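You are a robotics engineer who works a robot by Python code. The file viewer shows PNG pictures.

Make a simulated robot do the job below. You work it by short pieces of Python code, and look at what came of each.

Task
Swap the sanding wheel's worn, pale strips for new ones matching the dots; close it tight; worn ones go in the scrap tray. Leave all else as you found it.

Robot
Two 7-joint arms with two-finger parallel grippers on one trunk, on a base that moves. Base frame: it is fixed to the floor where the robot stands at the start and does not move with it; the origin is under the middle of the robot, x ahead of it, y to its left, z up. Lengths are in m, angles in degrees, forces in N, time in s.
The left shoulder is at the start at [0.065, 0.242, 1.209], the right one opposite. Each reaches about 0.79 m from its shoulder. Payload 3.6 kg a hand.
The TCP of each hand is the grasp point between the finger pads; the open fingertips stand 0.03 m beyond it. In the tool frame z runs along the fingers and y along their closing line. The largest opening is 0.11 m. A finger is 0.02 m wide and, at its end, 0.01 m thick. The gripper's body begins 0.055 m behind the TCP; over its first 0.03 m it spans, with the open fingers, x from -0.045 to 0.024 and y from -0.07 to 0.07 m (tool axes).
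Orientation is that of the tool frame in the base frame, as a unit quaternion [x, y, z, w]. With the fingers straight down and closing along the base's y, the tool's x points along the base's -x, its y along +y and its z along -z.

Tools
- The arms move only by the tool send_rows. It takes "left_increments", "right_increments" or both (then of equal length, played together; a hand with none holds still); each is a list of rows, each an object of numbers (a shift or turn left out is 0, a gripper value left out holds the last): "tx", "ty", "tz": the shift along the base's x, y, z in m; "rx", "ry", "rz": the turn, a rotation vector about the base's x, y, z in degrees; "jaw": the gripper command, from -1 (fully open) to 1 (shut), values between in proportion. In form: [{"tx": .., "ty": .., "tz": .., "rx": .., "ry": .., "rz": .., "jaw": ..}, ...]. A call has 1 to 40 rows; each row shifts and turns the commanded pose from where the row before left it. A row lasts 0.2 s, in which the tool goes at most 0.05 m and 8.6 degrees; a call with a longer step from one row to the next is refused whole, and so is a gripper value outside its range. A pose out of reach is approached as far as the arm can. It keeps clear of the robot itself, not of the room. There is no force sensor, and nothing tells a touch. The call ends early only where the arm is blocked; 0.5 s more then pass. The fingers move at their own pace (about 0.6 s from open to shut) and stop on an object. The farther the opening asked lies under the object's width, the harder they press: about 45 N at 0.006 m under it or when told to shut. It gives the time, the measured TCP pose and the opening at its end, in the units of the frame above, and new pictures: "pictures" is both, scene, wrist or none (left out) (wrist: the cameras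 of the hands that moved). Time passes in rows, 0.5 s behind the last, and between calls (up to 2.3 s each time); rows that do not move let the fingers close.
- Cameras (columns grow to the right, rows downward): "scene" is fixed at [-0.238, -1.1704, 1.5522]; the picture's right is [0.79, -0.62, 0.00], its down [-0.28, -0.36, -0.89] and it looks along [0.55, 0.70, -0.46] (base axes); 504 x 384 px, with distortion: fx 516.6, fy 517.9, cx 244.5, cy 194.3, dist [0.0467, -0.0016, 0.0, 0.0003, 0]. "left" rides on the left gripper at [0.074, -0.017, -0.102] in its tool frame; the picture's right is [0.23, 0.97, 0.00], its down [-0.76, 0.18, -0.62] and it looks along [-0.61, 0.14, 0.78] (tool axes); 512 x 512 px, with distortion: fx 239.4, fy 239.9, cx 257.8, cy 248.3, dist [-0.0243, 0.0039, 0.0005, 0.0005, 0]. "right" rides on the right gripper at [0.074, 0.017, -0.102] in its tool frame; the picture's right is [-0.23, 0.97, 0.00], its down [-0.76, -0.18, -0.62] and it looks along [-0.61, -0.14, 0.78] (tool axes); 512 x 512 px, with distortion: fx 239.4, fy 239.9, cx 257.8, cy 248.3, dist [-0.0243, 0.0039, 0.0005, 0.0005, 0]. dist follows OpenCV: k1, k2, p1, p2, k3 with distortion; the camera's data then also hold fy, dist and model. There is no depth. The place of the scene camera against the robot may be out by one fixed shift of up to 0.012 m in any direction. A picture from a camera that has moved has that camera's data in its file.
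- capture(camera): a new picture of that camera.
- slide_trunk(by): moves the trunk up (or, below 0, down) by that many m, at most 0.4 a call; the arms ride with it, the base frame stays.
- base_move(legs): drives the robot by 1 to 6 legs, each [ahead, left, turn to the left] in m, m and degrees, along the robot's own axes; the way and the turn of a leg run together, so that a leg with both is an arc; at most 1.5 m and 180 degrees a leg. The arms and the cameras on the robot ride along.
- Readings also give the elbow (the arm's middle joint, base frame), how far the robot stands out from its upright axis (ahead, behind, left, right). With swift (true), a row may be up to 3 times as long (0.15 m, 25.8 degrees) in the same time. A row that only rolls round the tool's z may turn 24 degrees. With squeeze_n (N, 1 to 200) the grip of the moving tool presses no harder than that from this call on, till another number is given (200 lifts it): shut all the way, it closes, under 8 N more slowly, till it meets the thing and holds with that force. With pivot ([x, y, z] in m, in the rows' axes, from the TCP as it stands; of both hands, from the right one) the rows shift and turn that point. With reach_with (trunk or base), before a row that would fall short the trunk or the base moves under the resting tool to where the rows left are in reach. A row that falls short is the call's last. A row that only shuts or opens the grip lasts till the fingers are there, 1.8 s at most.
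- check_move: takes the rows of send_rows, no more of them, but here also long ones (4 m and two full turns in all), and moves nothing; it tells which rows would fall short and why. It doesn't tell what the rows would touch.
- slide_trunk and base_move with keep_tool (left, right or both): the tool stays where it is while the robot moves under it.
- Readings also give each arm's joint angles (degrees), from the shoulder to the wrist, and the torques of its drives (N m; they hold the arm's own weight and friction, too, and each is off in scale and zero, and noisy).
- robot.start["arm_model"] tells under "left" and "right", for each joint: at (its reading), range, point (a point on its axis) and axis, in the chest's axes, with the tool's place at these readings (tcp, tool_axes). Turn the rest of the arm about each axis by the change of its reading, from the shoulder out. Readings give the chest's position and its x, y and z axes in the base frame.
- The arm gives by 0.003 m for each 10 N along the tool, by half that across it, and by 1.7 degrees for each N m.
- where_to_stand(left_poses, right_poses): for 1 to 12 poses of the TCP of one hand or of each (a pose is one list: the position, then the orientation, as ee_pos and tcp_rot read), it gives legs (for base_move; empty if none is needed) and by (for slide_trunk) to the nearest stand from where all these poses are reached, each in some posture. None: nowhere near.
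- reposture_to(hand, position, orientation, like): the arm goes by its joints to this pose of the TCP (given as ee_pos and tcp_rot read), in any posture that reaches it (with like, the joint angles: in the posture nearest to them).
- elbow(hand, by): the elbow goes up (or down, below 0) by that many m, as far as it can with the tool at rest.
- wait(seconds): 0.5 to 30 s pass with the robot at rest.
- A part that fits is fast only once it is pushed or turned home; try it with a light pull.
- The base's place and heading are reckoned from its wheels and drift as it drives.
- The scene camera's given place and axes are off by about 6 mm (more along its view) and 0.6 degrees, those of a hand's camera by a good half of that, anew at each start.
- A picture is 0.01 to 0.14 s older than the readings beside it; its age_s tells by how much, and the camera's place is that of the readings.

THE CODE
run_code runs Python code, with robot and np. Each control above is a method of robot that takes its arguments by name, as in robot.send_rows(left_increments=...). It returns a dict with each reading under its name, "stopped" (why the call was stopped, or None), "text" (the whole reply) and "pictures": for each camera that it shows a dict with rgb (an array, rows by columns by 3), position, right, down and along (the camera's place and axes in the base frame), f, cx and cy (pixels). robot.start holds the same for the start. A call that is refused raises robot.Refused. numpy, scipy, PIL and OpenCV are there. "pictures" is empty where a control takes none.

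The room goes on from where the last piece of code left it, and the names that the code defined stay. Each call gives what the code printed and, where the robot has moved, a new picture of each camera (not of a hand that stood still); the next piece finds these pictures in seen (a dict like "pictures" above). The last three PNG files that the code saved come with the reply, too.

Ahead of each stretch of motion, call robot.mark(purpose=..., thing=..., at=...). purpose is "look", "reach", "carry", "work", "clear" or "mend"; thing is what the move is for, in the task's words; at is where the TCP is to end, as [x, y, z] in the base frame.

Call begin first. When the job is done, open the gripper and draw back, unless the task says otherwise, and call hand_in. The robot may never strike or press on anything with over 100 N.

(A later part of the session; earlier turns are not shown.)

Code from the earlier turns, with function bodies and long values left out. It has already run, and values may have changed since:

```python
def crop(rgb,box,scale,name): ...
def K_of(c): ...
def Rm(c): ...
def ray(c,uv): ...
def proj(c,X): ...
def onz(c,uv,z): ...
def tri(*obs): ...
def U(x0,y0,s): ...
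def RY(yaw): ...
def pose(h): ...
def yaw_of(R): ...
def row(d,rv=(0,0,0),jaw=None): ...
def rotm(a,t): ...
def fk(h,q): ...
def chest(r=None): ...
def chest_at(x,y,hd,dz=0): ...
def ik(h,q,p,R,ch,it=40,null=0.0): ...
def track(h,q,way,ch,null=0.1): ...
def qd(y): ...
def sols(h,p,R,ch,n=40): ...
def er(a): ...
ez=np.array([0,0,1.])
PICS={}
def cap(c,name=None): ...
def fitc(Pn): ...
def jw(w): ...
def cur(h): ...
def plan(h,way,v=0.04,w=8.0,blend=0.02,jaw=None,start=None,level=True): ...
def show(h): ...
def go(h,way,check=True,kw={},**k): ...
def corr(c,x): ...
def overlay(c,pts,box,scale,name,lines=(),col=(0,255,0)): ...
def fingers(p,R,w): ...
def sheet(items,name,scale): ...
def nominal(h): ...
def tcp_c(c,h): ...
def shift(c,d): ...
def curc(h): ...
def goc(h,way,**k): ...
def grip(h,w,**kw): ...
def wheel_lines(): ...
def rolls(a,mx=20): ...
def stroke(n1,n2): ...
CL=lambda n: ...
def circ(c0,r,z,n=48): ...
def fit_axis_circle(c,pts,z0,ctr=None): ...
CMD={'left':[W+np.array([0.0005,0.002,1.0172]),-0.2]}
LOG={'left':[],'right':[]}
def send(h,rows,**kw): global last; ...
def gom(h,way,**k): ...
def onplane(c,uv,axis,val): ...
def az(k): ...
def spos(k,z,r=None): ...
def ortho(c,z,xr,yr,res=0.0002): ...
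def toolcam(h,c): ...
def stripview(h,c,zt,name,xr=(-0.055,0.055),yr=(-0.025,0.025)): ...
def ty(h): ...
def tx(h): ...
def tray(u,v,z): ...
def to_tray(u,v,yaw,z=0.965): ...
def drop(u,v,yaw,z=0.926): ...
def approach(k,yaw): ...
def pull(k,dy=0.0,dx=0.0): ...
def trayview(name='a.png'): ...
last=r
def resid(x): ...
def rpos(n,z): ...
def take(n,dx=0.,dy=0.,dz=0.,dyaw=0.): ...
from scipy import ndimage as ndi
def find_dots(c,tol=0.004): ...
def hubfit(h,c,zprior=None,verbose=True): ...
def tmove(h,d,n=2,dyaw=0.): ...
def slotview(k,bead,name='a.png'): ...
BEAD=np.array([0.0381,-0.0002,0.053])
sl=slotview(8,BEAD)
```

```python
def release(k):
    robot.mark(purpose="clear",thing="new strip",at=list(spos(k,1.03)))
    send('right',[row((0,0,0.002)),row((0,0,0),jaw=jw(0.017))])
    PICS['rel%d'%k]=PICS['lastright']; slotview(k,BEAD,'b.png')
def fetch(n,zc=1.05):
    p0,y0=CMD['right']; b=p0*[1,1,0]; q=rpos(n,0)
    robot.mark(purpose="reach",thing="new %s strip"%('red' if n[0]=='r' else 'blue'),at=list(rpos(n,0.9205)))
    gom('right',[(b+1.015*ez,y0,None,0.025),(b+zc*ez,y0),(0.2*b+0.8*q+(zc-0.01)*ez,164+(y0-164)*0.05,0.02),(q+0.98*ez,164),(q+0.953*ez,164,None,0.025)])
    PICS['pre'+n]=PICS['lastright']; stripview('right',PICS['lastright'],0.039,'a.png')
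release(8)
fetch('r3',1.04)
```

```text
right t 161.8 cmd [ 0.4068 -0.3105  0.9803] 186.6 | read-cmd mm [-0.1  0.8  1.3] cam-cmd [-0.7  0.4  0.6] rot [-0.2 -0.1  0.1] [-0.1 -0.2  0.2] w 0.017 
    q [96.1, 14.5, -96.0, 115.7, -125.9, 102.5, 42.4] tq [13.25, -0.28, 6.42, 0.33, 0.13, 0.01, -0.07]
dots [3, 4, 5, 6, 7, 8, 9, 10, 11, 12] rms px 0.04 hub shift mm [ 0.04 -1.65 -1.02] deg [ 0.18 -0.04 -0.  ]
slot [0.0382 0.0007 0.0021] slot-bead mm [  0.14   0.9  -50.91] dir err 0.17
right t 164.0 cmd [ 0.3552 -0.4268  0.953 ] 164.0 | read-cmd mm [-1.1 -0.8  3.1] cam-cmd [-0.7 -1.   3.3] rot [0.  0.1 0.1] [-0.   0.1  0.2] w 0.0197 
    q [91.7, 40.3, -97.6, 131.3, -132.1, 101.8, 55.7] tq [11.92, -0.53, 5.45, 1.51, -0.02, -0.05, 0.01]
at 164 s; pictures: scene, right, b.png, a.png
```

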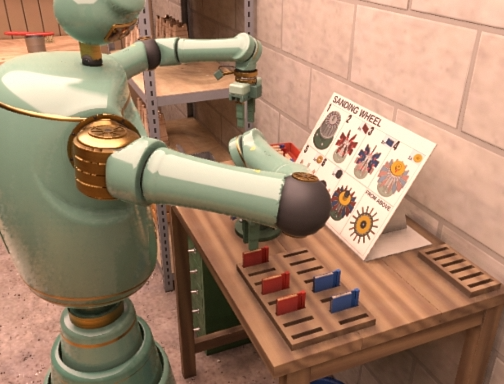

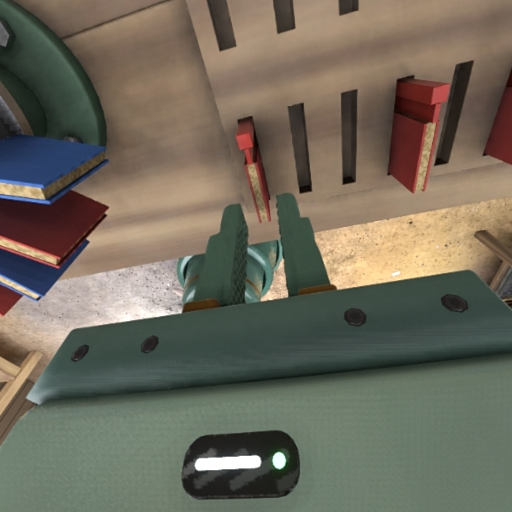

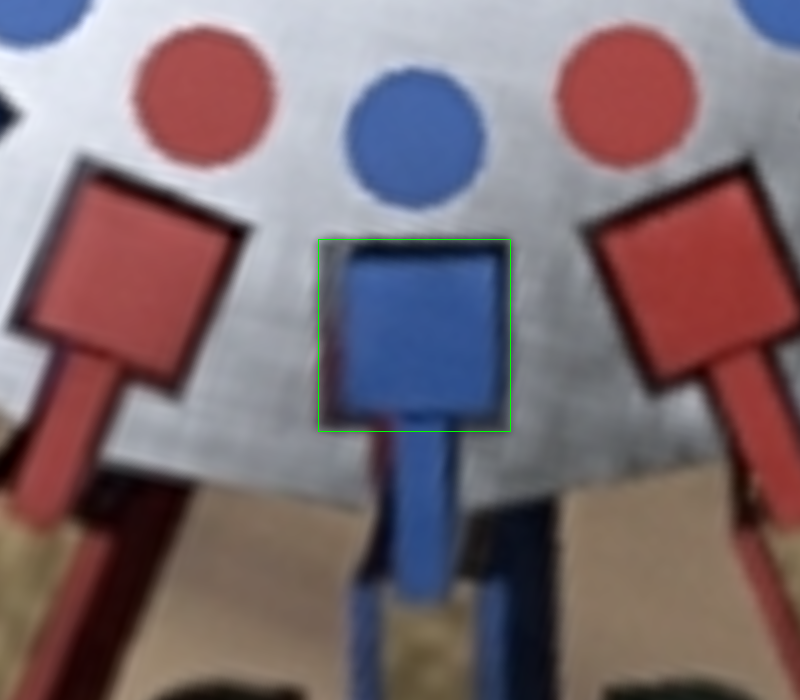

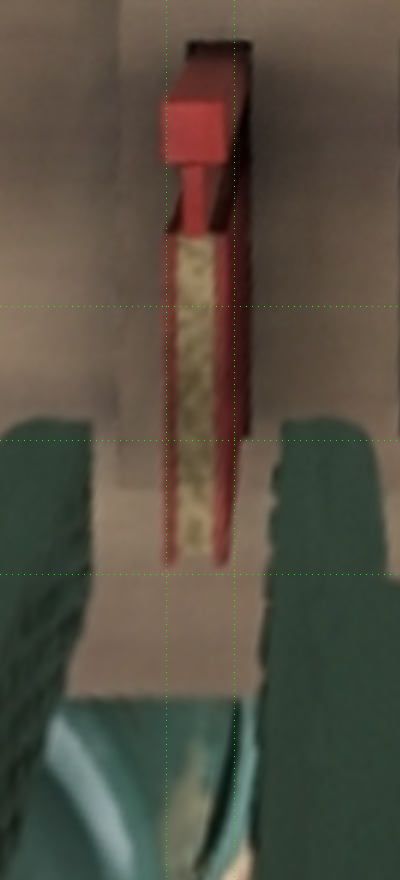

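```python
def beadtop(c,col,zt):
    im,xs,ys=ortho(toolcam('right',c),zt,(0.028,0.05),(-0.009,0.009),0.00005); im=im.astype(float)
    v=im[...,0]-im[...,1] if col=='r' else im[...,2]-im[...,0]
    v=v*im[...,0 if col=='r' else 2]
    box=ndi.uniform_filter(v,140); i,j=np.unravel_index(np.argmax(box[80:-80,80:-80]),box[80:-80,80:-80].shape); i+=80;j+=80
    g=im[...,0 if col=='r' else 2]+0.7*(im[...,0]-im[...,1] if col=='r' else im[...,2]-im[...,0])
    py=np.gradient(ndi.gaussian_filter1d(g[i-45:i+45].mean(0),4)); px=np.gradient(ndi.gaussian_filter1d(np.r_[g[:,j-60:j-35].T,g[:,j+35:j+60].T].mean(0),4))
    l=j-105+np.argmax(py[j-105:j-50]); r_=j+50+np.argmin(py[j+50:j+105]); t=i-105+np.argmax(px[i-105:i-50]); b=i+50+np.argmin(px[i+50:i+105])
    return np.array([(xs[t]+xs[b])/2,(ys[l]+ys[r_])/2,zt]),(xs[t]-xs[b],ys[r_]-ys[l])
for n in ('g1b3','R4','R5'): print(n,beadtop(PICS[n],'b',0.004))
REF=beadtop(PICS['g1b3'],'b',0.004)[0]
def take(n,dx=0.,dy=0.,dz=0.,dyaw=0.):
    global BEAD,ZTOP
    p=rpos(n,0.9205+dz)+dx*tx('right')+dy*ty('right')
    gom('right',[(p,CMD['right'][1]+dyaw,None,0.014)])
    PICS['g0'+n]=PICS['lastright']; L=LOG['right'][-1]; ZTOP=p[2]+(L[0][2]+L[1][2])/2-0.917
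    robot.mark(purpose="carry",thing="new strip",at=list(p*[1,1,0]+0.95*ez))
    send('right',[row((0,0,0),jaw=1),row((0,0,0.004)),row((0,0,0.008))])
    PICS['g1'+n]=PICS['lastright']
    assert 0.005<last['right_width']<0.009
    T,sz=beadtop(PICS['g1'+n],n[0],ZTOP); BEAD=np.array([0.0381,-0.0001,0.053])+(T-REF); print('bead top',T,sz,'bottom',BEAD)
def carry(k,yaw,col,zc=1.07,gap=0.007):
    zt=0.9785+BEAD[2]+gap
    robot.mark(purpose="carry",thing="new %s strip"%col,at=list(spos(k,zt)))
    p0,y0=CMD['right']; b=p0*[1,1,0]; q=spos(k,0,0.0373+BEAD[0]); d=(q-b)/np.linalg.norm(q-b)
    gom('right',[(b+0.97*ez,y0,None,0.03),(b+0.01*d+(zc-0.01)*ez,y0),(b+0.04*d+zc*ez,y0+0.1*(yaw-y0)),(q+zc*ez,yaw),(q+(zt+0.008)*ez,yaw,None,0.02),(q+zt*ez,yaw,None,0.008)])
    return slotview(k,BEAD)
take('r3',dy=-0.0004,dz=-0.002)
sl=carry(5,az(5),'red',1.075)
```

```text
g1b3 (array([0.0388, 0.0003, 0.004 ]), (np.float64(0.007600000000000218), np.float64(0.007749999999999953)))
R4 (array([0.0389, 0.0001, 0.004 ]), (np.float64(0.007550000000000216), np.float64(0.007699999999999953)))
R5 (array([0.0389, 0.0003, 0.004 ]), (np.float64(0.0077000000000002206), np.float64(0.0073499999999999555)))
right t 165.0 cmd [ 0.3553 -0.4264  0.9185] 164.0 | read-cmd mm [ 0.  -0.9  1.3] cam-cmd [0.4 0.3 0.9] rot [-0.  -0.   0.3] [-0.1 -0.   0.2] w 0.0197 
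    q [87.3, 39.4, -100.5, 129.0, -136.9, 98.5, 56.9] tq [11.79, -0.38, 5.38, 2.19, -0.01, -0.04, 0.01]
right t 166.3 cmd [ 0.3553 -0.4264  0.9305] 164.0 | read-cmd mm [1.4 0.5 1.7] cam-cmd [-0.9 -1.   2.3] rot [0.  0.1 0.3] [ 0.  -0.1  0.2] w 0.0067 
    q [88.7, 39.7, -99.5, 129.8, -135.4, 99.7, 56.4] tq [12.35, 0.29, 5.63, 1.41, 0.11, -0.01, -0.05]
bead top [0.0387 0.0003 0.0026] (np.float64(0.007650000000000219), np.float64(0.007649999999999954)) bottom [ 0.038  -0.0001  0.0516]
right t 169.5 cmd [ 0.4445 -0.2346  1.0371] 119.1 | read-cmd mm [0.4 1.4 0.2] cam-cmd [-1.7  1.8  0.3] rot [ 0.  -0.2  0.1] [-0.  -0.2  0.1] w 0.0067 
    q [96.8, -0.7, -86.2, 99.3, -128.3, 115.1, 102.3] tq [13.94, -0.45, 6.53, 0.43, 0.0, 0.02, -0.01]
dots [0, 1, 2, 3, 4, 5, 6, 7, 8, 9, 10, 15] rms px 0.04 hub shift mm [-0.69  0.02 -0.91] deg [ 0.06 -0.02 -0.03]
slot [0.0399 0.0002 0.0584] slot-bead mm [1.96 0.22 6.75] dir err 0.13
at 169 s; pictures: scene, right, a.png
```

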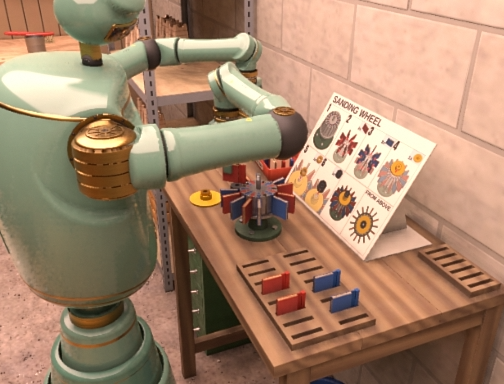

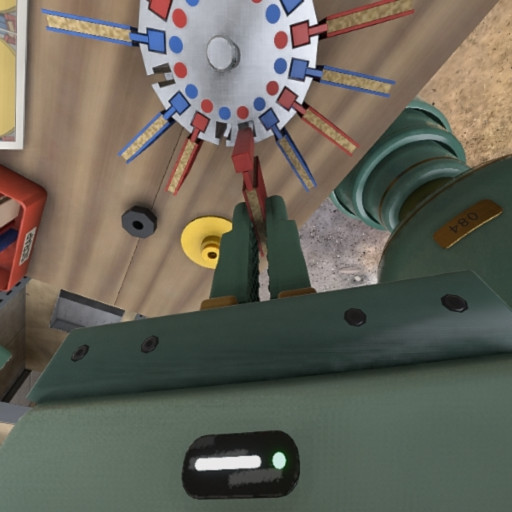

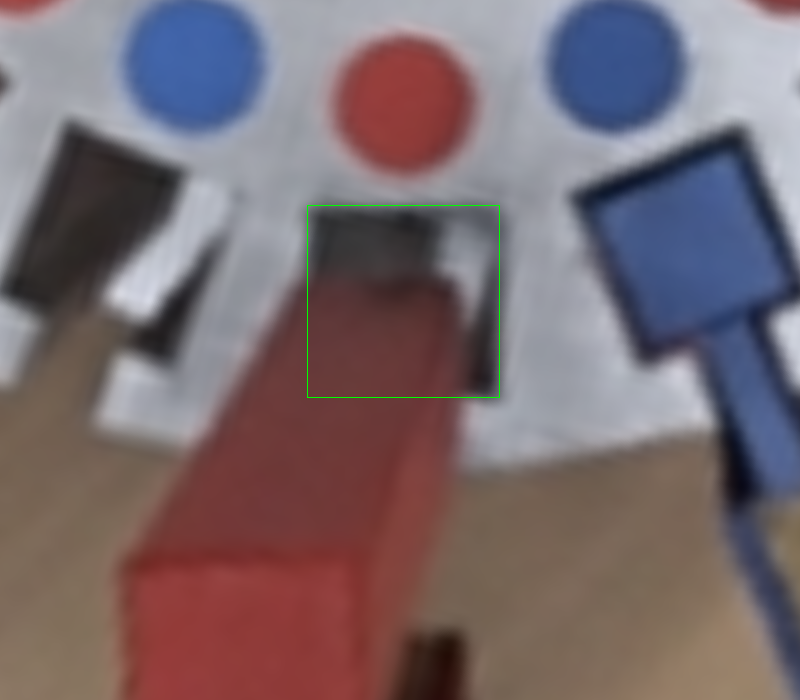

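```python
def align(k,sl,gap=0.0015,maxit=3):
    for it in range(maxit):
        d=sl-BEAD
        if abs(d[0])<0.00045 and abs(d[1])<0.00045 and d[2]<0.004: return sl,True
        dz=max(0,d[2]-gap)
        tmove('right',[d[0],d[1],dz],2 if dz>0.002 else 1); sl=slotview(k,BEAD)
    d=sl-BEAD; return sl,bool(abs(d[0])<0.00045 and abs(d[1])<0.00045)
sl,ok=align(5,sl); print(ok)
```

```text
right t 170.2 cmd [ 0.4453 -0.2364  1.0319] 119.1 | read-cmd mm [0.1 1.5 0.4] cam-cmd [-0.6  0.9  0.4] rot [ 0.  -0.2  0.1] [-0.1 -0.1  0.2] w 0.0067 
    q [96.3, -0.3, -86.6, 99.5, -128.6, 114.7, 102.3] tq [14.31, -0.03, 6.68, 0.52, 0.02, 0.06, 0.02]
dots [0, 1, 2, 3, 4, 5, 6, 7, 8, 9, 10, 15] rms px 0.04 hub shift mm [ 0.51 -0.18 -1.26] deg [ 0.04 -0.    0.05]
slot [ 0.0374 -0.0004  0.0536] slot-bead mm [-0.56 -0.38  1.97] dir err 0.14
right t 170.8 cmd [ 0.4453 -0.2358  1.0314] 119.1 | read-cmd mm [ 0.6  1.  -0.8] cam-cmd [-2.   0.5 -0.8] rot [-0.1 -0.2  0.1] [-0.1 -0.1  0.2] w 0.0067 
    q [96.2, -0.4, -86.6, 99.4, -128.6, 114.6, 102.3] tq [13.71, -0.65, 6.56, 0.53, 0.01, 0.02, 0.01]
dots [0, 1, 2, 3, 4, 5, 6, 7, 8, 9, 10, 15] rms px 0.04 hub shift mm [-1.04 -0.46 -2.23] deg [ 0.04 -0.01  0.03]
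slot [0.0377 0.     0.0529] slot-bead mm [-0.27  0.06  1.28] dir err 0.13
True
at 171 s; pictures: scene, right, a.png
```

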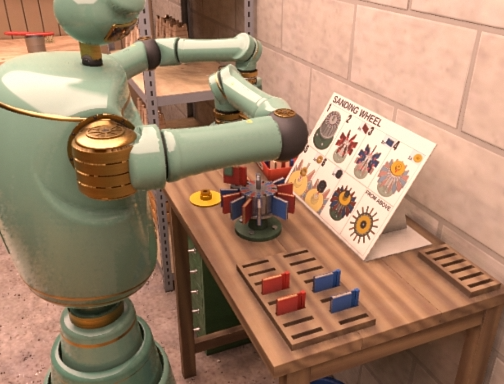

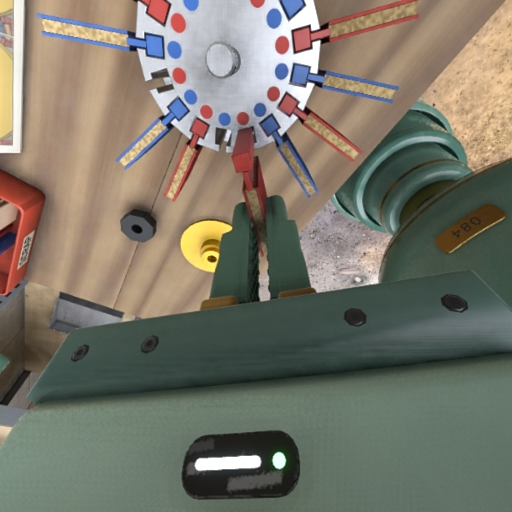

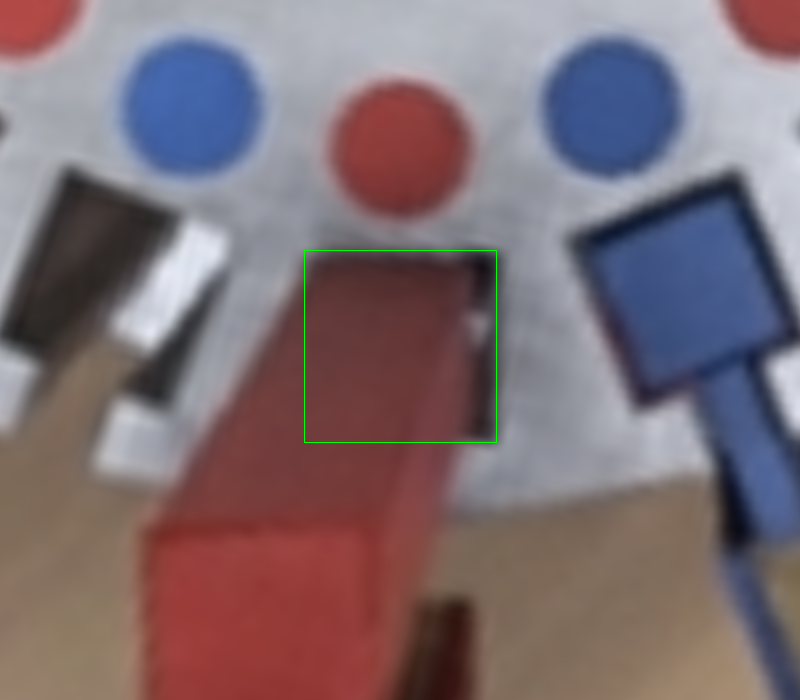

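```python
def insert(k,sl,col):
    robot.mark(purpose="work",thing="new %s strip"%col,at=list(spos(k,0.982)))
    d=sl-BEAD; want=d[2]+0.0055
    tmove('right',[d[0],d[1]+0.0001,want],3); s2=slotview(k,BEAD)
    T,sz=beadtop(PICS['lastright'],col[0],ZTOP); sh=(np.array([0.0381,-0.0001,0.053])+(T-REF))-BEAD; print('shift in grip mm',(sh*1e3).round(2))
    if (s2-BEAD)[2]>-0.0033 or np.abs(sh).max()>0.0006: print('NOT ENTERED'); return False
    rem=s2[2]-(BEAD[2]-0.0495); v=RY(CMD['right'][1])
    steps=np.array([0.004,0.008,0.009,0.009,0.007,0.004]); steps=steps/steps.sum()*(rem-0.001)
    send('right',[row(v.apply([0,0,x])) for x in list(steps)+[0.002,0.0015]])
    s3=slotview(k,BEAD); print('depth mm',((BEAD-s3)[2]*1e3).round(1)); return (BEAD-s3)[2]>0.048
ok=insert(5,sl,'red'); print(ok)
```

```text
right t 171.6 cmd [ 0.445  -0.2356  1.0246] 119.1 | read-cmd mm [-0.3  0.   1.8] cam-cmd [-0.1  0.4  1.2] rot [ 0.1 -0.1  0.1] [ 0.  -0.2  0.2] w 0.0067 
    q [95.4, -0.3, -87.1, 99.6, -129.0, 114.0, 102.6] tq [13.84, 0.83, 6.35, 0.28, -0.17, 0.11, -0.02]
dots [0, 1, 2, 3, 4, 5, 6, 7, 8, 9, 10, 15] rms px 0.05 hub shift mm [ 1.15 -0.58 -0.58] deg [ 0.04 -0.09  0.07]
slot [ 0.0383 -0.0002  0.0465] slot-bead mm [ 0.3  -0.18 -5.13] dir err 0.17
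shift in grip mm [0.18 0.62 0.  ]
NOT ENTERED
False
at 172 s; pictures: scene, right, a.png
```

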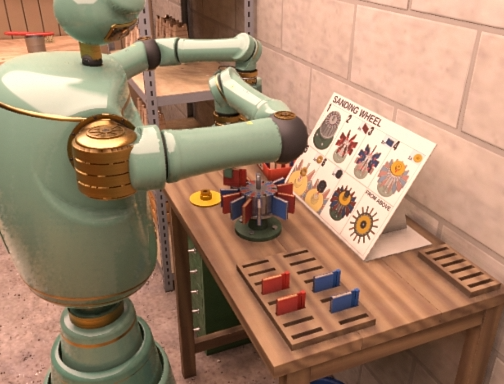

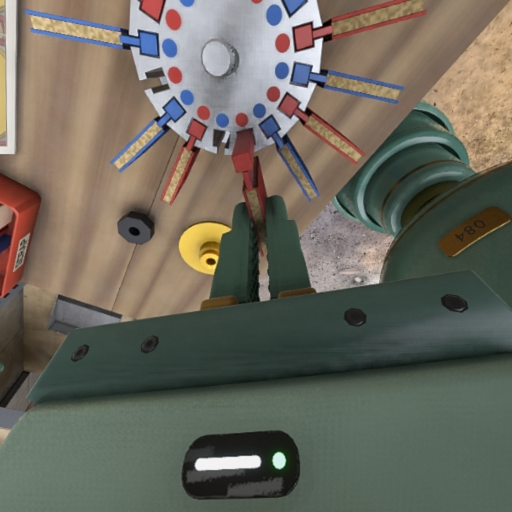

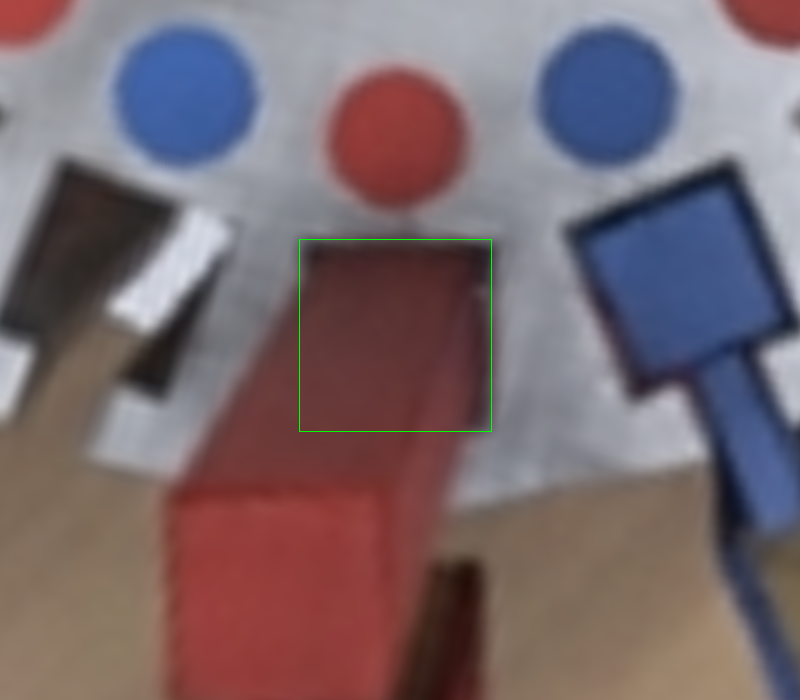

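```python
def home(k,s2):
    rem=s2[2]-(BEAD[2]-0.0495); v=RY(CMD['right'][1])
    steps=np.array([0.004,0.008,0.009,0.009,0.007,0.004]); steps=steps/steps.sum()*(rem-0.001)
    send('right',[row(v.apply([0,0,x])) for x in list(steps)+[0.002,0.0015]])
    s3=slotview(k,BEAD); print('depth mm',((BEAD-s3)[2]*1e3).round(1)); return (BEAD-s3)[2]>0.048
def insert(k,sl,col):
    robot.mark(purpose="work",thing="new %s strip"%col,at=list(spos(k,0.982)))
    d=sl-BEAD; want=d[2]+0.0055
    tmove('right',[d[0],d[1]+0.0001,want],3); s2=slotview(k,BEAD)
    T,sz=beadtop(PICS['lastright'],col[0],ZTOP); sh=(np.array([0.0381,-0.0001,0.053])+(T-REF))-BEAD; print('shift in grip mm',(sh*1e3).round(2))
    if (s2-BEAD)[2]>-0.0033 or abs(sh[0])>0.0006: print('NOT ENTERED'); return False
    return home(k,s2)
print(home(5,slotview(5,BEAD)))
```

```text
dots [0, 1, 2, 3, 4, 5, 6, 7, 8, 9, 10, 15] rms px 0.05 hub shift mm [ 1.15 -0.58 -0.58] deg [ 0.04 -0.09  0.07]
slot [ 0.0383 -0.0002  0.0465] slot-bead mm [ 0.3  -0.18 -5.13] dir err 0.17
right t 173.5 cmd [ 0.445  -0.2356  0.9778] 119.1 | read-cmd mm [-0.3  1.6  4. ] cam-cmd [-0.9  2.   2.9] rot [-0.4 -0.3 -0. ] [-0.5 -0.3 -0. ] w 0.0067 
    q [91.0, -0.7, -90.9, 98.8, -132.4, 110.2, 104.4] tq [11.88, -2.01, 4.68, 1.26, 0.29, -0.13, -0.02]
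dots [0, 1, 2, 3, 4, 5, 6, 7, 8, 9] rms px 0.04 hub shift mm [-0.65 -0.17 -1.43] deg [-0.03 -0.15 -0.08]
slot [0.0388 0.0007 0.0026] slot-bead mm [  0.85   0.78 -49.05] dir err 0.04
depth mm 49.1
True
at 174 s; pictures: scene, right, a.png
```

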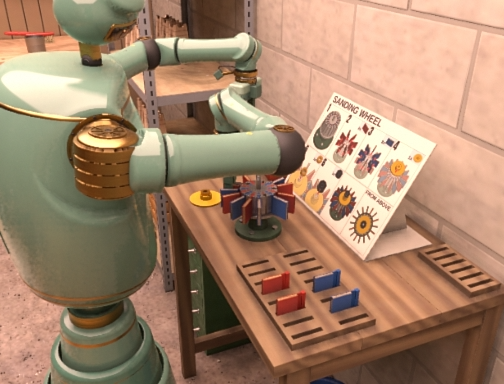

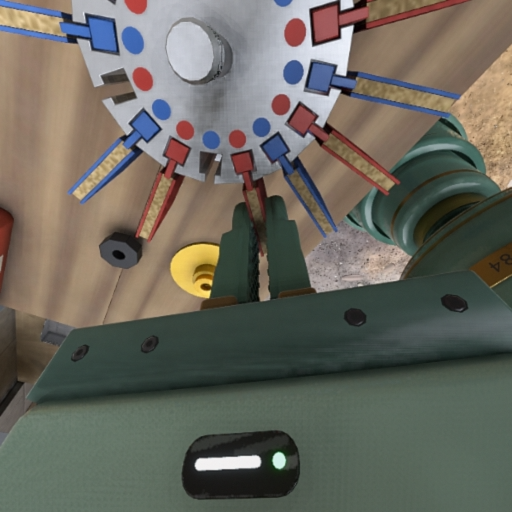

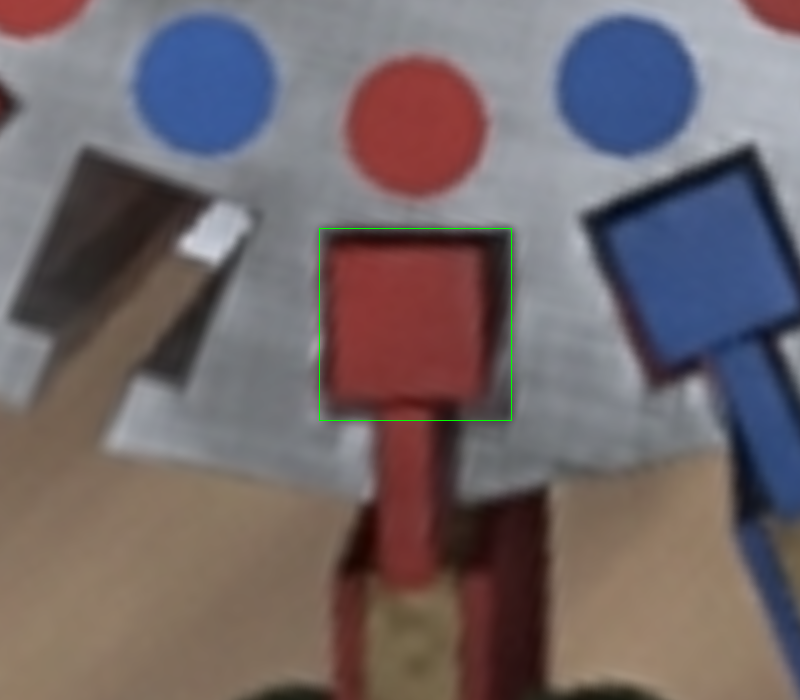

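```python
release(5)
fetch('b2',1.072)
```

```text
right t 174.2 cmd [ 0.445  -0.2356  0.9798] 119.1 | read-cmd mm [-0.8  1.6  0.5] cam-cmd [-2.   1.1 -1.1] rot [-0.1  0.1  0.1] [-0.2  0.1  0.1] w 0.0167 
    q [90.7, -0.5, -90.8, 98.9, -132.2, 110.1, 104.4] tq [13.57, -0.64, 6.84, 0.99, 0.17, -0.02, -0.08]
dots [0, 1, 2, 3, 4, 5, 6, 7, 8, 9] rms px 0.04 hub shift mm [-0.85 -0.71 -1.79] deg [ 0.03 -0.04  0.09]
slot [0.039  0.     0.0006] slot-bead mm [  0.99   0.07 -51.07] dir err 0.02
right t 177.6 cmd [ 0.4135 -0.5853  0.953 ] 164.0 | read-cmd mm [ 1.1 -0.3 -1.2] cam-cmd [-0.9 -1.4 -1.5] rot [ 0.1 -0.1 -0.2] [ 0.  -0.1 -0.1] w 0.0199 
    q [94.7, 55.0, -99.3, 110.5, -124.3, 95.4, 23.2] tq [12.73, 0.17, 6.36, 0.88, -0.02, -0.1, 0.02]
at 178 s; pictures: scene, right, b.png, a.png
```

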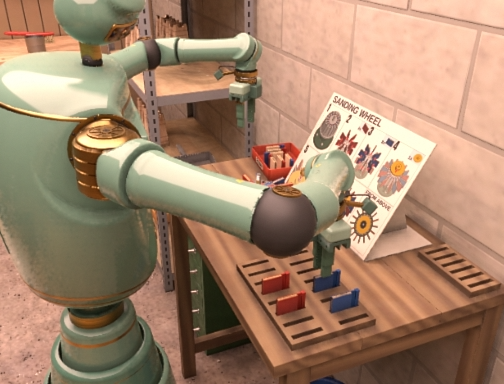

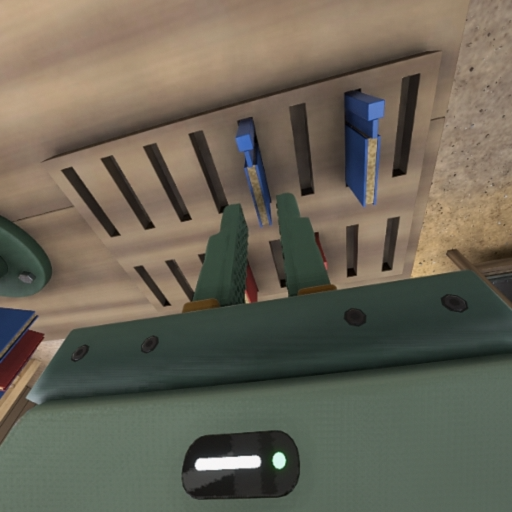

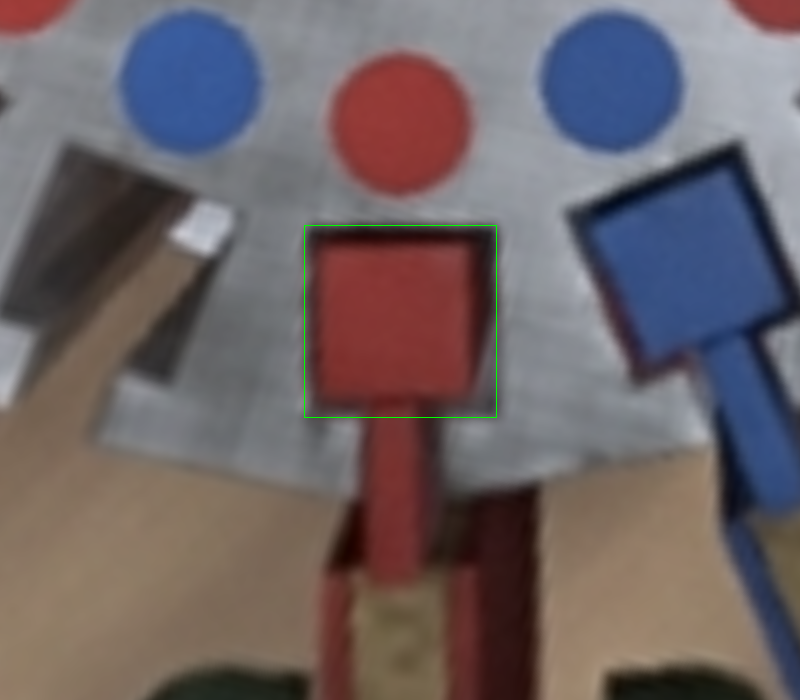

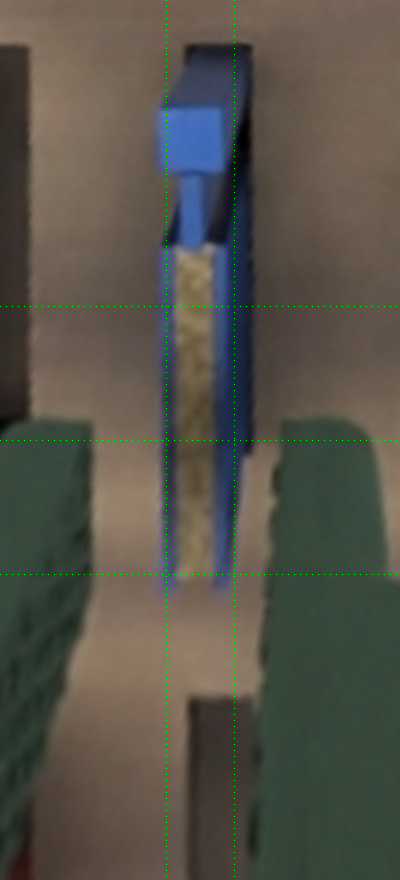

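```python
take('b2',dy=-0.0003,dz=0.0005)
sl=carry(4,az(4),'blue',1.09)
sl,ok=align(4,sl); print(ok)
```

```text
right t 178.9 cmd [ 0.4136 -0.585   0.921 ] 164.0 | read-cmd mm [-2.  -1.6 -0.7] cam-cmd [-0.6 -1.2 -0.6] rot [ 0.1 -0.   0. ] [ 0.1 -0.   0.2] w 0.0199 
    q [90.8, 54.2, -100.0, 108.9, -125.9, 91.8, 24.4] tq [13.72, 0.03, 6.48, 0.71, 0.15, -0.02, -0.07]
right t 180.1 cmd [ 0.4136 -0.585   0.933 ] 164.0 | read-cmd mm [ 0.5 -0.6  0.8] cam-cmd [-0.2  0.2  0.9] rot [0.1 0.1 0. ] [-0.   0.   0.3] w 0.007 
    q [92.4, 54.3, -99.5, 109.4, -125.2, 93.5, 23.7] tq [13.42, 0.46, 6.33, 0.63, 0.09, 0.06, -0.07]
bead top [0.0393 0.0003 0.0034] (np.float64(0.007600000000000218), np.float64(0.007699999999999953)) bottom [ 0.0386 -0.      0.0524]
right t 184.1 cmd [ 0.4724 -0.2251  1.0379] 96.6 | read-cmd mm [0.2 0.8 0.5] cam-cmd [-0.2  0.5  0.8] rot [-0. -0.  0.] [-0.   0.1  0.2] w 0.007 
    q [95.6, -4.0, -84.6, 90.9, -131.1, 117.5, 118.2] tq [14.22, -0.59, 6.42, 0.67, 0.02, -0.05, 0.01]
dots [0, 1, 2, 3, 4, 5, 6, 7, 8, 9, 14, 15] rms px 0.03 hub shift mm [ 0.18 -0.26 -1.42] deg [ 0.03 -0.02  0.03]
slot [ 0.0393 -0.0003  0.0601] slot-bead mm [ 0.76 -0.29  7.7 ] dir err 0.15
right t 184.9 cmd [ 0.4728 -0.2258  1.0317] 96.6 | read-cmd mm [1.1 0.6 1.4] cam-cmd [0.2 2.1 0.7] rot [-0.  -0.   0.2] [-0.1  0.1  0.3] w 0.007 
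    q [95.0, -4.2, -85.1, 90.5, -131.4, 116.9, 118.3] tq [14.25, -0.12, 6.72, 0.67, 0.01, 0.03, 0.02]
dots [0, 1, 2, 3, 4, 5, 6, 7, 8, 9, 14, 15] rms px 0.04 hub shift mm [-0.21 -0.5  -1.36] deg [ 0.01 -0.02  0.06]
slot [0.0402 0.0011 0.0538] slot-bead mm [1.67 1.09 1.4 ] dir err 0.22
right t 185.3 cmd [ 0.4719 -0.2276  1.0317] 96.6 | read-cmd mm [1.1 0.1 0.1] cam-cmd [-0.4  1.3 -0.4] rot [-0. -0.  0.] [-0.1 -0.   0.3] w 0.007 
    q [94.9, -3.6, -85.1, 91.3, -131.5, 116.9, 118.5] tq [14.56, -0.83, 6.65, 0.17, 0.17, 0.1, -0.08]
dots [0, 1, 2, 3, 4, 5, 6, 7, 8, 9, 14, 15] rms px 0.06 hub shift mm [ 0.17 -0.33 -1.88] deg [-0.01 -0.06  0.09]
slot [ 0.0377 -0.0009  0.0532] slot-bead mm [-0.83 -0.84  0.8 ] dir err 0.19
right t 185.6 cmd [ 0.4726 -0.2266  1.0317] 96.6 | read-cmd mm [ 0.5 -0.6  0.1] cam-cmd [-1.1  0.7 -0.5] rot [-0.   0.2  0. ] [-0.1  0.   0.3] w 0.007 
    q [94.9, -3.7, -85.1, 91.2, -131.4, 116.9, 118.4] tq [15.1, -1.07, 6.55, 0.25, 0.08, 0.03, -0.03]
dots [0, 1, 2, 3, 4, 5, 6, 7, 8, 9, 14, 15] rms px 0.05 hub shift mm [ 0.09 -0.31 -1.9 ] deg [ 0.01 -0.08  0.09]
slot [ 0.038  -0.0008  0.0531] slot-bead mm [-0.56 -0.78  0.77] dir err 0.19
False
at 186 s; pictures: scene, right, a.png
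```

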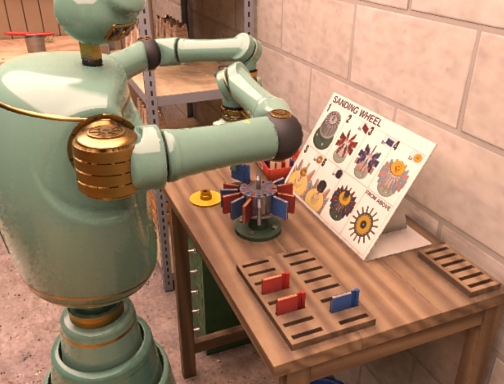

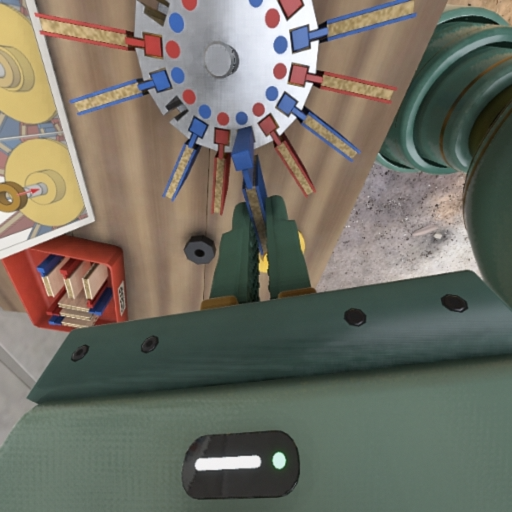

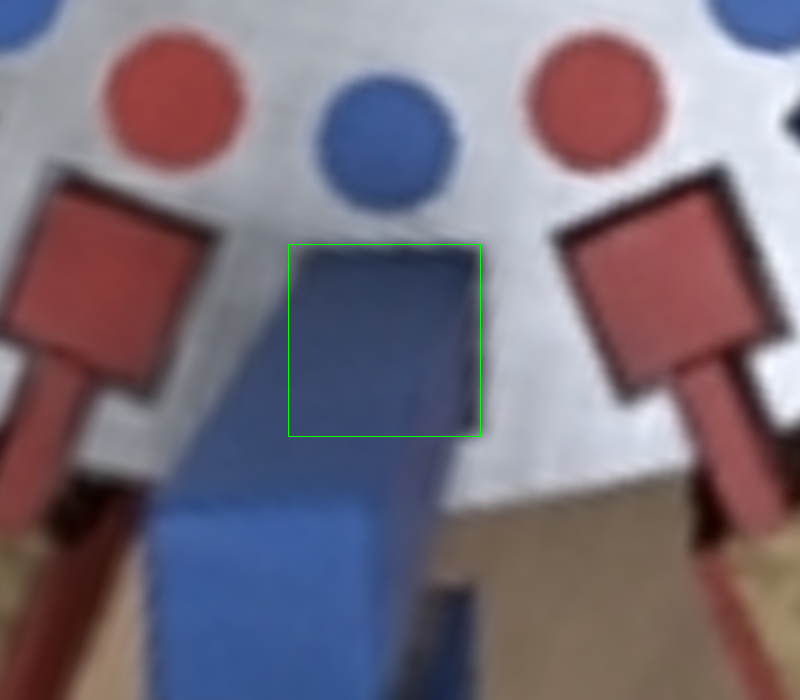

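```python
ok=insert(4,np.r_[BEAD[0],BEAD[1]-0.0001,sl[2]],'blue'); print(ok)
```

```text
right t 186.5 cmd [ 0.4726 -0.2266  1.0254] 96.6 | read-cmd mm [0.5 1.  1.2] cam-cmd [-0.7  1.1  1.5] rot [-0.   0.2  0. ] [0.  0.  0.2] w 0.007 
    q [94.2, -3.9, -85.5, 90.8, -131.8, 116.3, 118.6] tq [14.66, -0.54, 6.26, 0.44, -0.1, 0.04, -0.02]
dots [0, 1, 2, 3, 4, 5, 6, 7, 8, 9, 14, 15] rms px 0.05 hub shift mm [-0.62 -0.68 -0.24] deg [ 0.05 -0.08  0.02]
slot [0.0388 0.0003 0.0471] slot-bead mm [ 0.22  0.28 -5.24] dir err 0.15
shift in grip mm [0.15 0.15 0.  ]
right t 188.3 cmd [ 0.4726 -0.2266  0.9786] 96.6 | read-cmd mm [-1.   0.9  4.6] cam-cmd [-2.5  1.1  3.1] rot [-0.1 -0.2  0.5] [ 0.  -0.1  0.5] w 0.007 
    q [89.3, -3.4, -88.6, 91.0, -134.6, 112.2, 120.3] tq [11.05, 0.14, 3.1, 0.52, 0.28, 0.66, 0.0]
dots [0, 1, 2, 3, 4, 5, 6, 7, 8, 15] rms px 0.06 hub shift mm [-1.37 -0.52 -1.34] deg [-0.03 -0.09  0.11]
slot [ 0.0387 -0.0005  0.0031] slot-bead mm [  0.18  -0.48 -49.26] dir err 0.35
depth mm 49.3
True
at 188 s; pictures: scene, right, a.png
```

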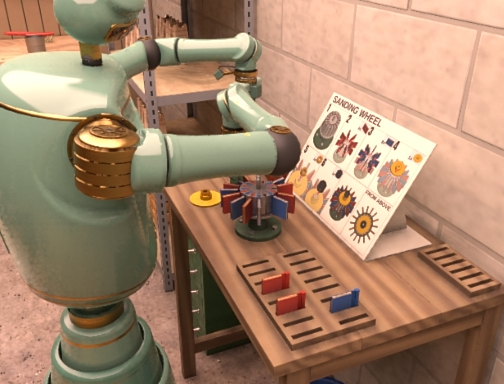

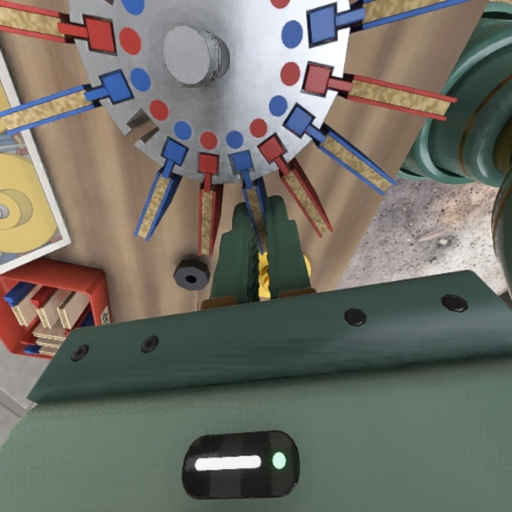

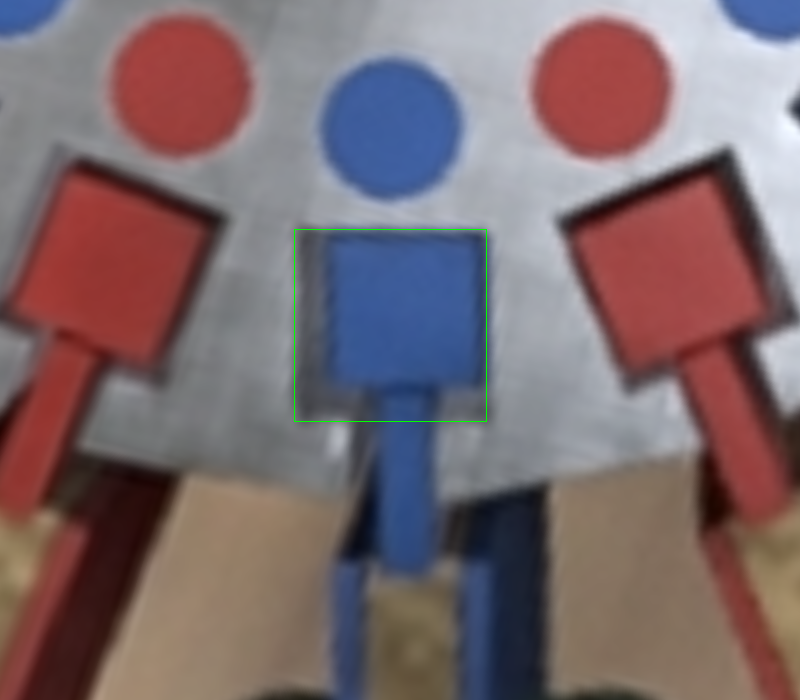

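```python
release(4)
fetch('r2',1.072)
p0=CMD['right'][0]
for yaw in (az(1),az(1)+360):
    q=spos(1,1.09)
    print(yaw,robot.check_move(right_increments=[row((0,0,1.09-p0[2]))]+[row((q-p0)*[.5,.5,0],(0,0,(yaw-164)/2))]*2+[row((0,0,0.976-1.09))])['text'])
```

```text
right t 189.0 cmd [ 0.4726 -0.2266  0.9806] 96.6 | read-cmd mm [ 0.2 -1.1  0.1] cam-cmd [-0.  -0.6 -0.2] rot [-0.1 -0.1  0.5] [-0.  -0.1  0.4] w 0.0167 
    q [89.3, -3.4, -88.8, 90.9, -134.6, 112.1, 120.2] tq [14.37, -1.09, 6.68, 1.09, 0.12, 0.01, 0.01]
dots [0, 1, 2, 3, 4, 5, 6, 7, 8, 15] rms px 0.06 hub shift mm [ 0.26 -0.44 -0.79] deg [-0.01 -0.13  0.1 ]
slot [0.0368 0.0001 0.0012] slot-bead mm [ -1.75   0.09 -51.15] dir err 0.31
right t 192.8 cmd [ 0.3271 -0.5253  0.953 ] 164.0 | read-cmd mm [-2.8 -0.8 -0.1] cam-cmd [-2.8 -0.4 -0.2] rot [0.2 0.1 0.3] [ 0.1 -0.   0.3] w 0.0199 
    q [92.4, 61.4, -99.7, 134.0, -131.1, 97.9, 39.1] tq [10.83, 0.82, 5.24, 1.5, 0.14, 0.06, -0.06]
29.1 every row is in reach
389.1 right hand would fall short: row 3, 4 (row 3: joint 7 at its end (1 is at the shoulder); short by 0.017 m and 12.0 degrees; another posture of the arm reaches the last pose; with reach_with the robot looks for a place from which the rows are in reach)
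at 193 s; pictures: scene, right, b.png, a.png
```

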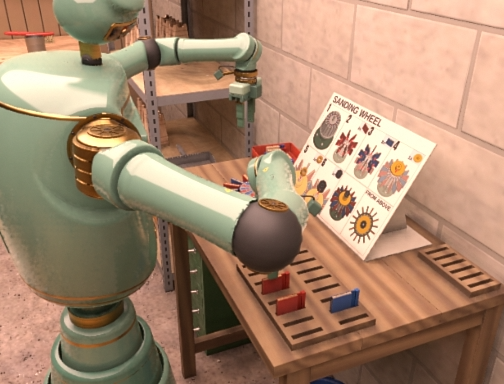

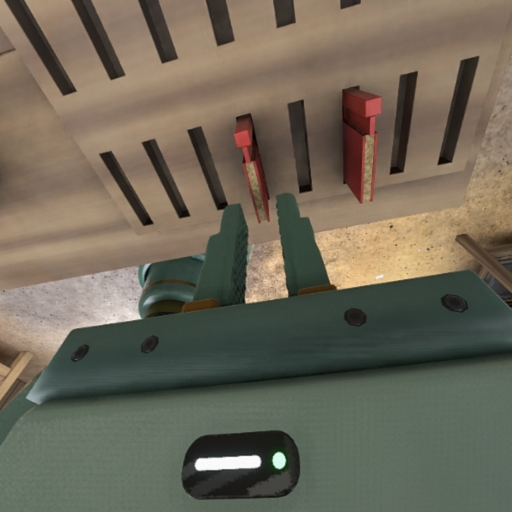

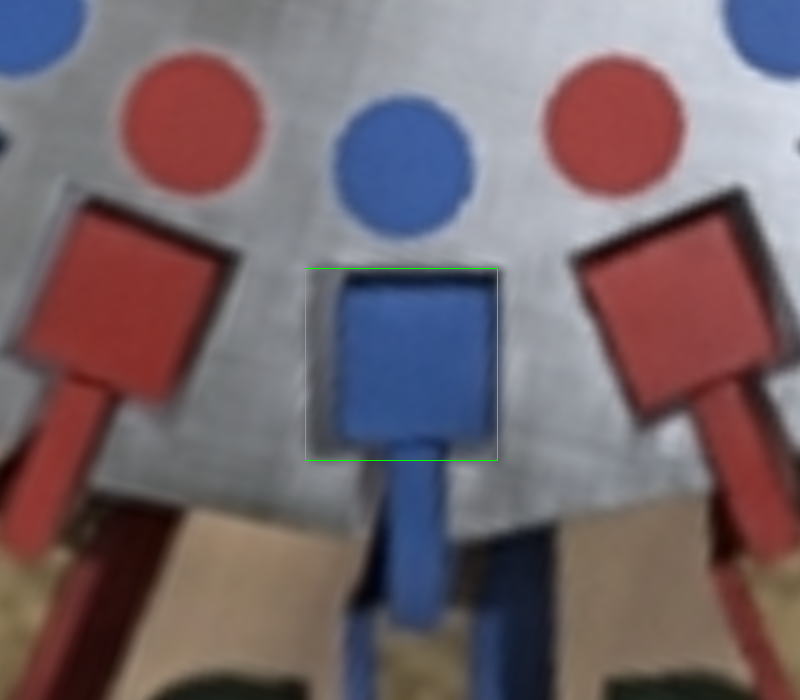

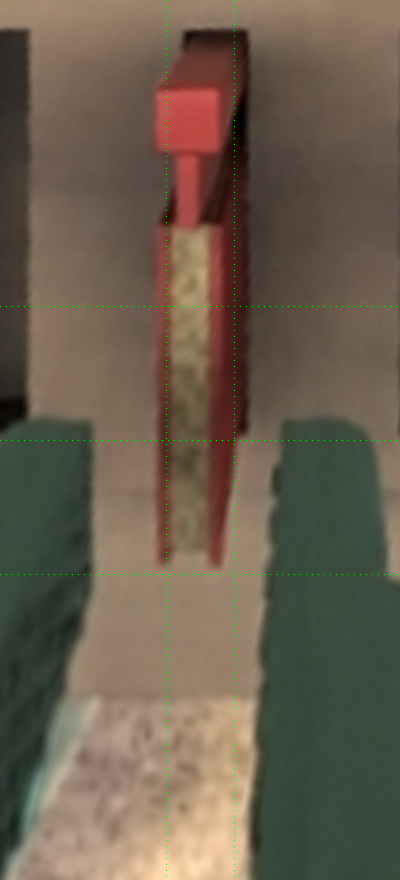

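```python
take('r2',dx=0.001,dy=-0.001,dz=0.0)
sl=carry(1,az(1),'red',1.09)
d=sl-BEAD; tmove('right',[d[0],d[1],max(0,d[2]-0.002)],2); sl=slotview(1,BEAD)
```

```text
right t 194.0 cmd [ 0.3283 -0.5246  0.9205] 164.0 | read-cmd mm [-0.7  0.1  1.8] cam-cmd [-1.9 -0.3  1.2] rot [0.2 0.1 0.3] [0.1 0.1 0.4] w 0.0199 
    q [88.0, 59.8, -101.3, 131.5, -134.6, 94.3, 40.9] tq [10.54, 1.26, 5.37, 2.04, 0.04, -0.05, 0.01]
right t 195.2 cmd [ 0.3283 -0.5246  0.9325] 164.0 | read-cmd mm [ 0.8 -1.2  2.7] cam-cmd [ 0.3 -0.3  1.1] rot [ 0.1 -0.   0.1] [0.1 0.1 0.2] w 0.0069 
    q [89.6, 60.0, -100.4, 132.0, -133.2, 95.9, 40.0] tq [10.67, 0.47, 5.48, 1.54, 0.12, -0.02, -0.04]
bead top [0.0376 0.0007 0.005 ] (np.float64(0.007600000000000218), np.float64(0.008749999999999947)) bottom [0.0369 0.0003 0.054 ]
right t 200.7 cmd [ 0.5459 -0.2643  1.0395] 29.1 | read-cmd mm [-1.2 -0.3  0.3] cam-cmd [-0.2  0.3  2.4] rot [0.1 0.  0.1] [0.2 0.1 0.2] w 0.0069 
    q [93.0, -4.7, -80.0, 73.8, -139.1, 122.3, 165.8] tq [16.02, -0.37, 6.31, 1.21, 0.03, 0.1, 0.01]
dots [0, 1, 2, 3, 4, 5, 6, 10, 11, 12, 13, 14, 15] rms px 0.08 hub shift mm [ 0.55 -0.12 -0.01] deg [ 0.05 -0.14  0.08]
slot [ 0.0364 -0.0007  0.0619] slot-bead mm [-0.46 -1.05  7.85] dir err 0.15
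right t 201.3 cmd [ 0.5468 -0.265   1.0337] 29.1 | read-cmd mm [ 0.6 -1.8  1.9] cam-cmd [-0.7 -0.5  2.7] rot [0.1 0.1 0.1] [0.  0.2 0.3] w 0.0069 
    q [92.6, -4.6, -80.2, 73.6, -139.3, 121.8, 165.8] tq [16.07, -1.52, 6.05, 1.0, 0.11, 0.0, -0.05]
dots [0, 1, 2, 3, 4, 5, 6, 11, 12, 13, 14, 15] rms px 0.05 hub shift mm [ 0.11 -0.39 -0.82] deg [-0.06  0.01  0.08]
slot [0.0365 0.0008 0.0572] slot-bead mm [-0.45  0.45  3.23] dir err 0.17
at 201 s; pictures: scene, right, a.png
```

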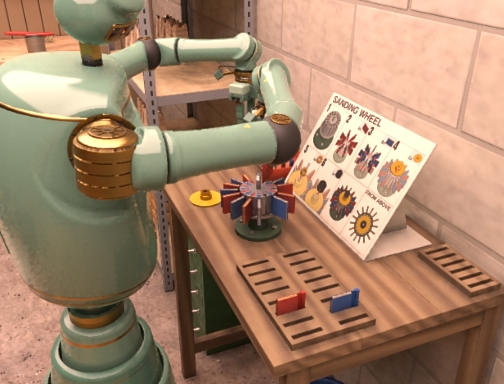

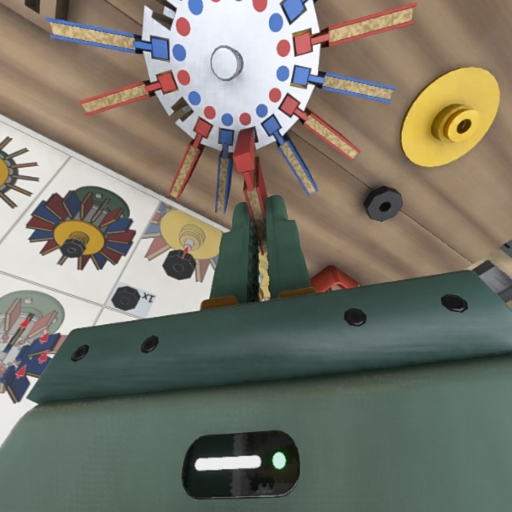

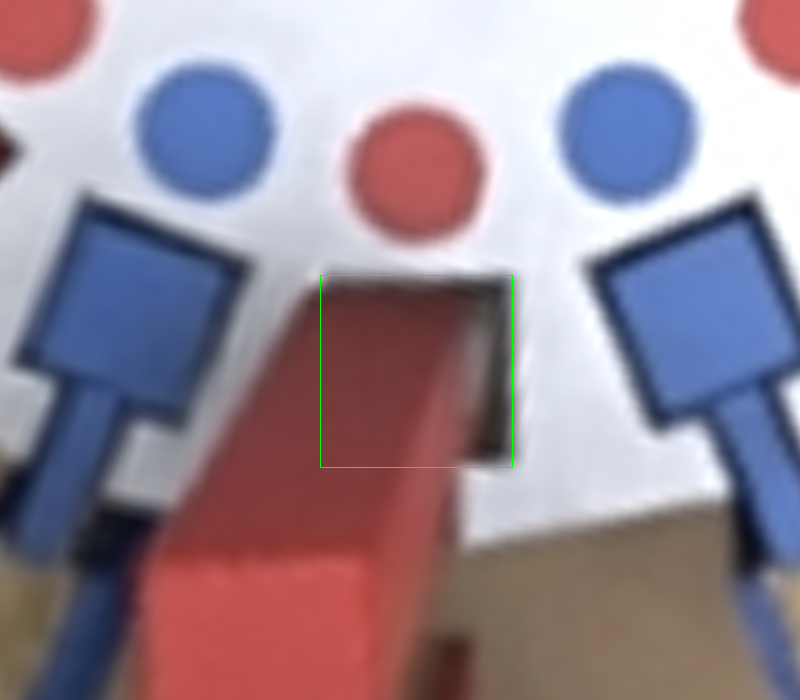

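```python
BEAD=np.array([0.0371,-0.0002,0.054])
d=sl-BEAD; tmove('right',[d[0]*0.9,d[1]*0.9,0.0015],1); sl=slotview(1,BEAD)
```

```text
right t 201.9 cmd [ 0.5469 -0.2639  1.0322] 29.1 | read-cmd mm [ 0.9 -1.4  2.1] cam-cmd [-0.7 -0.4  2.4] rot [0.1 0.1 0.1] [0.1 0.1 0.1] w 0.0069 
    q [92.3, -4.8, -80.3, 73.6, -139.4, 121.7, 166.0] tq [15.95, -1.39, 6.02, 1.3, 0.03, -0.03, 0.01]
dots [0, 1, 2, 3, 4, 5, 6, 11, 12, 13, 14, 15] rms px 0.04 hub shift mm [ 0.45 -0.1  -0.8 ] deg [-0.06  0.02 -0.02]
slot [ 0.0368 -0.0002  0.0554] slot-bead mm [-0.35  0.    1.43] dir err 0.16
at 202 s; pictures: scene, a.png
```

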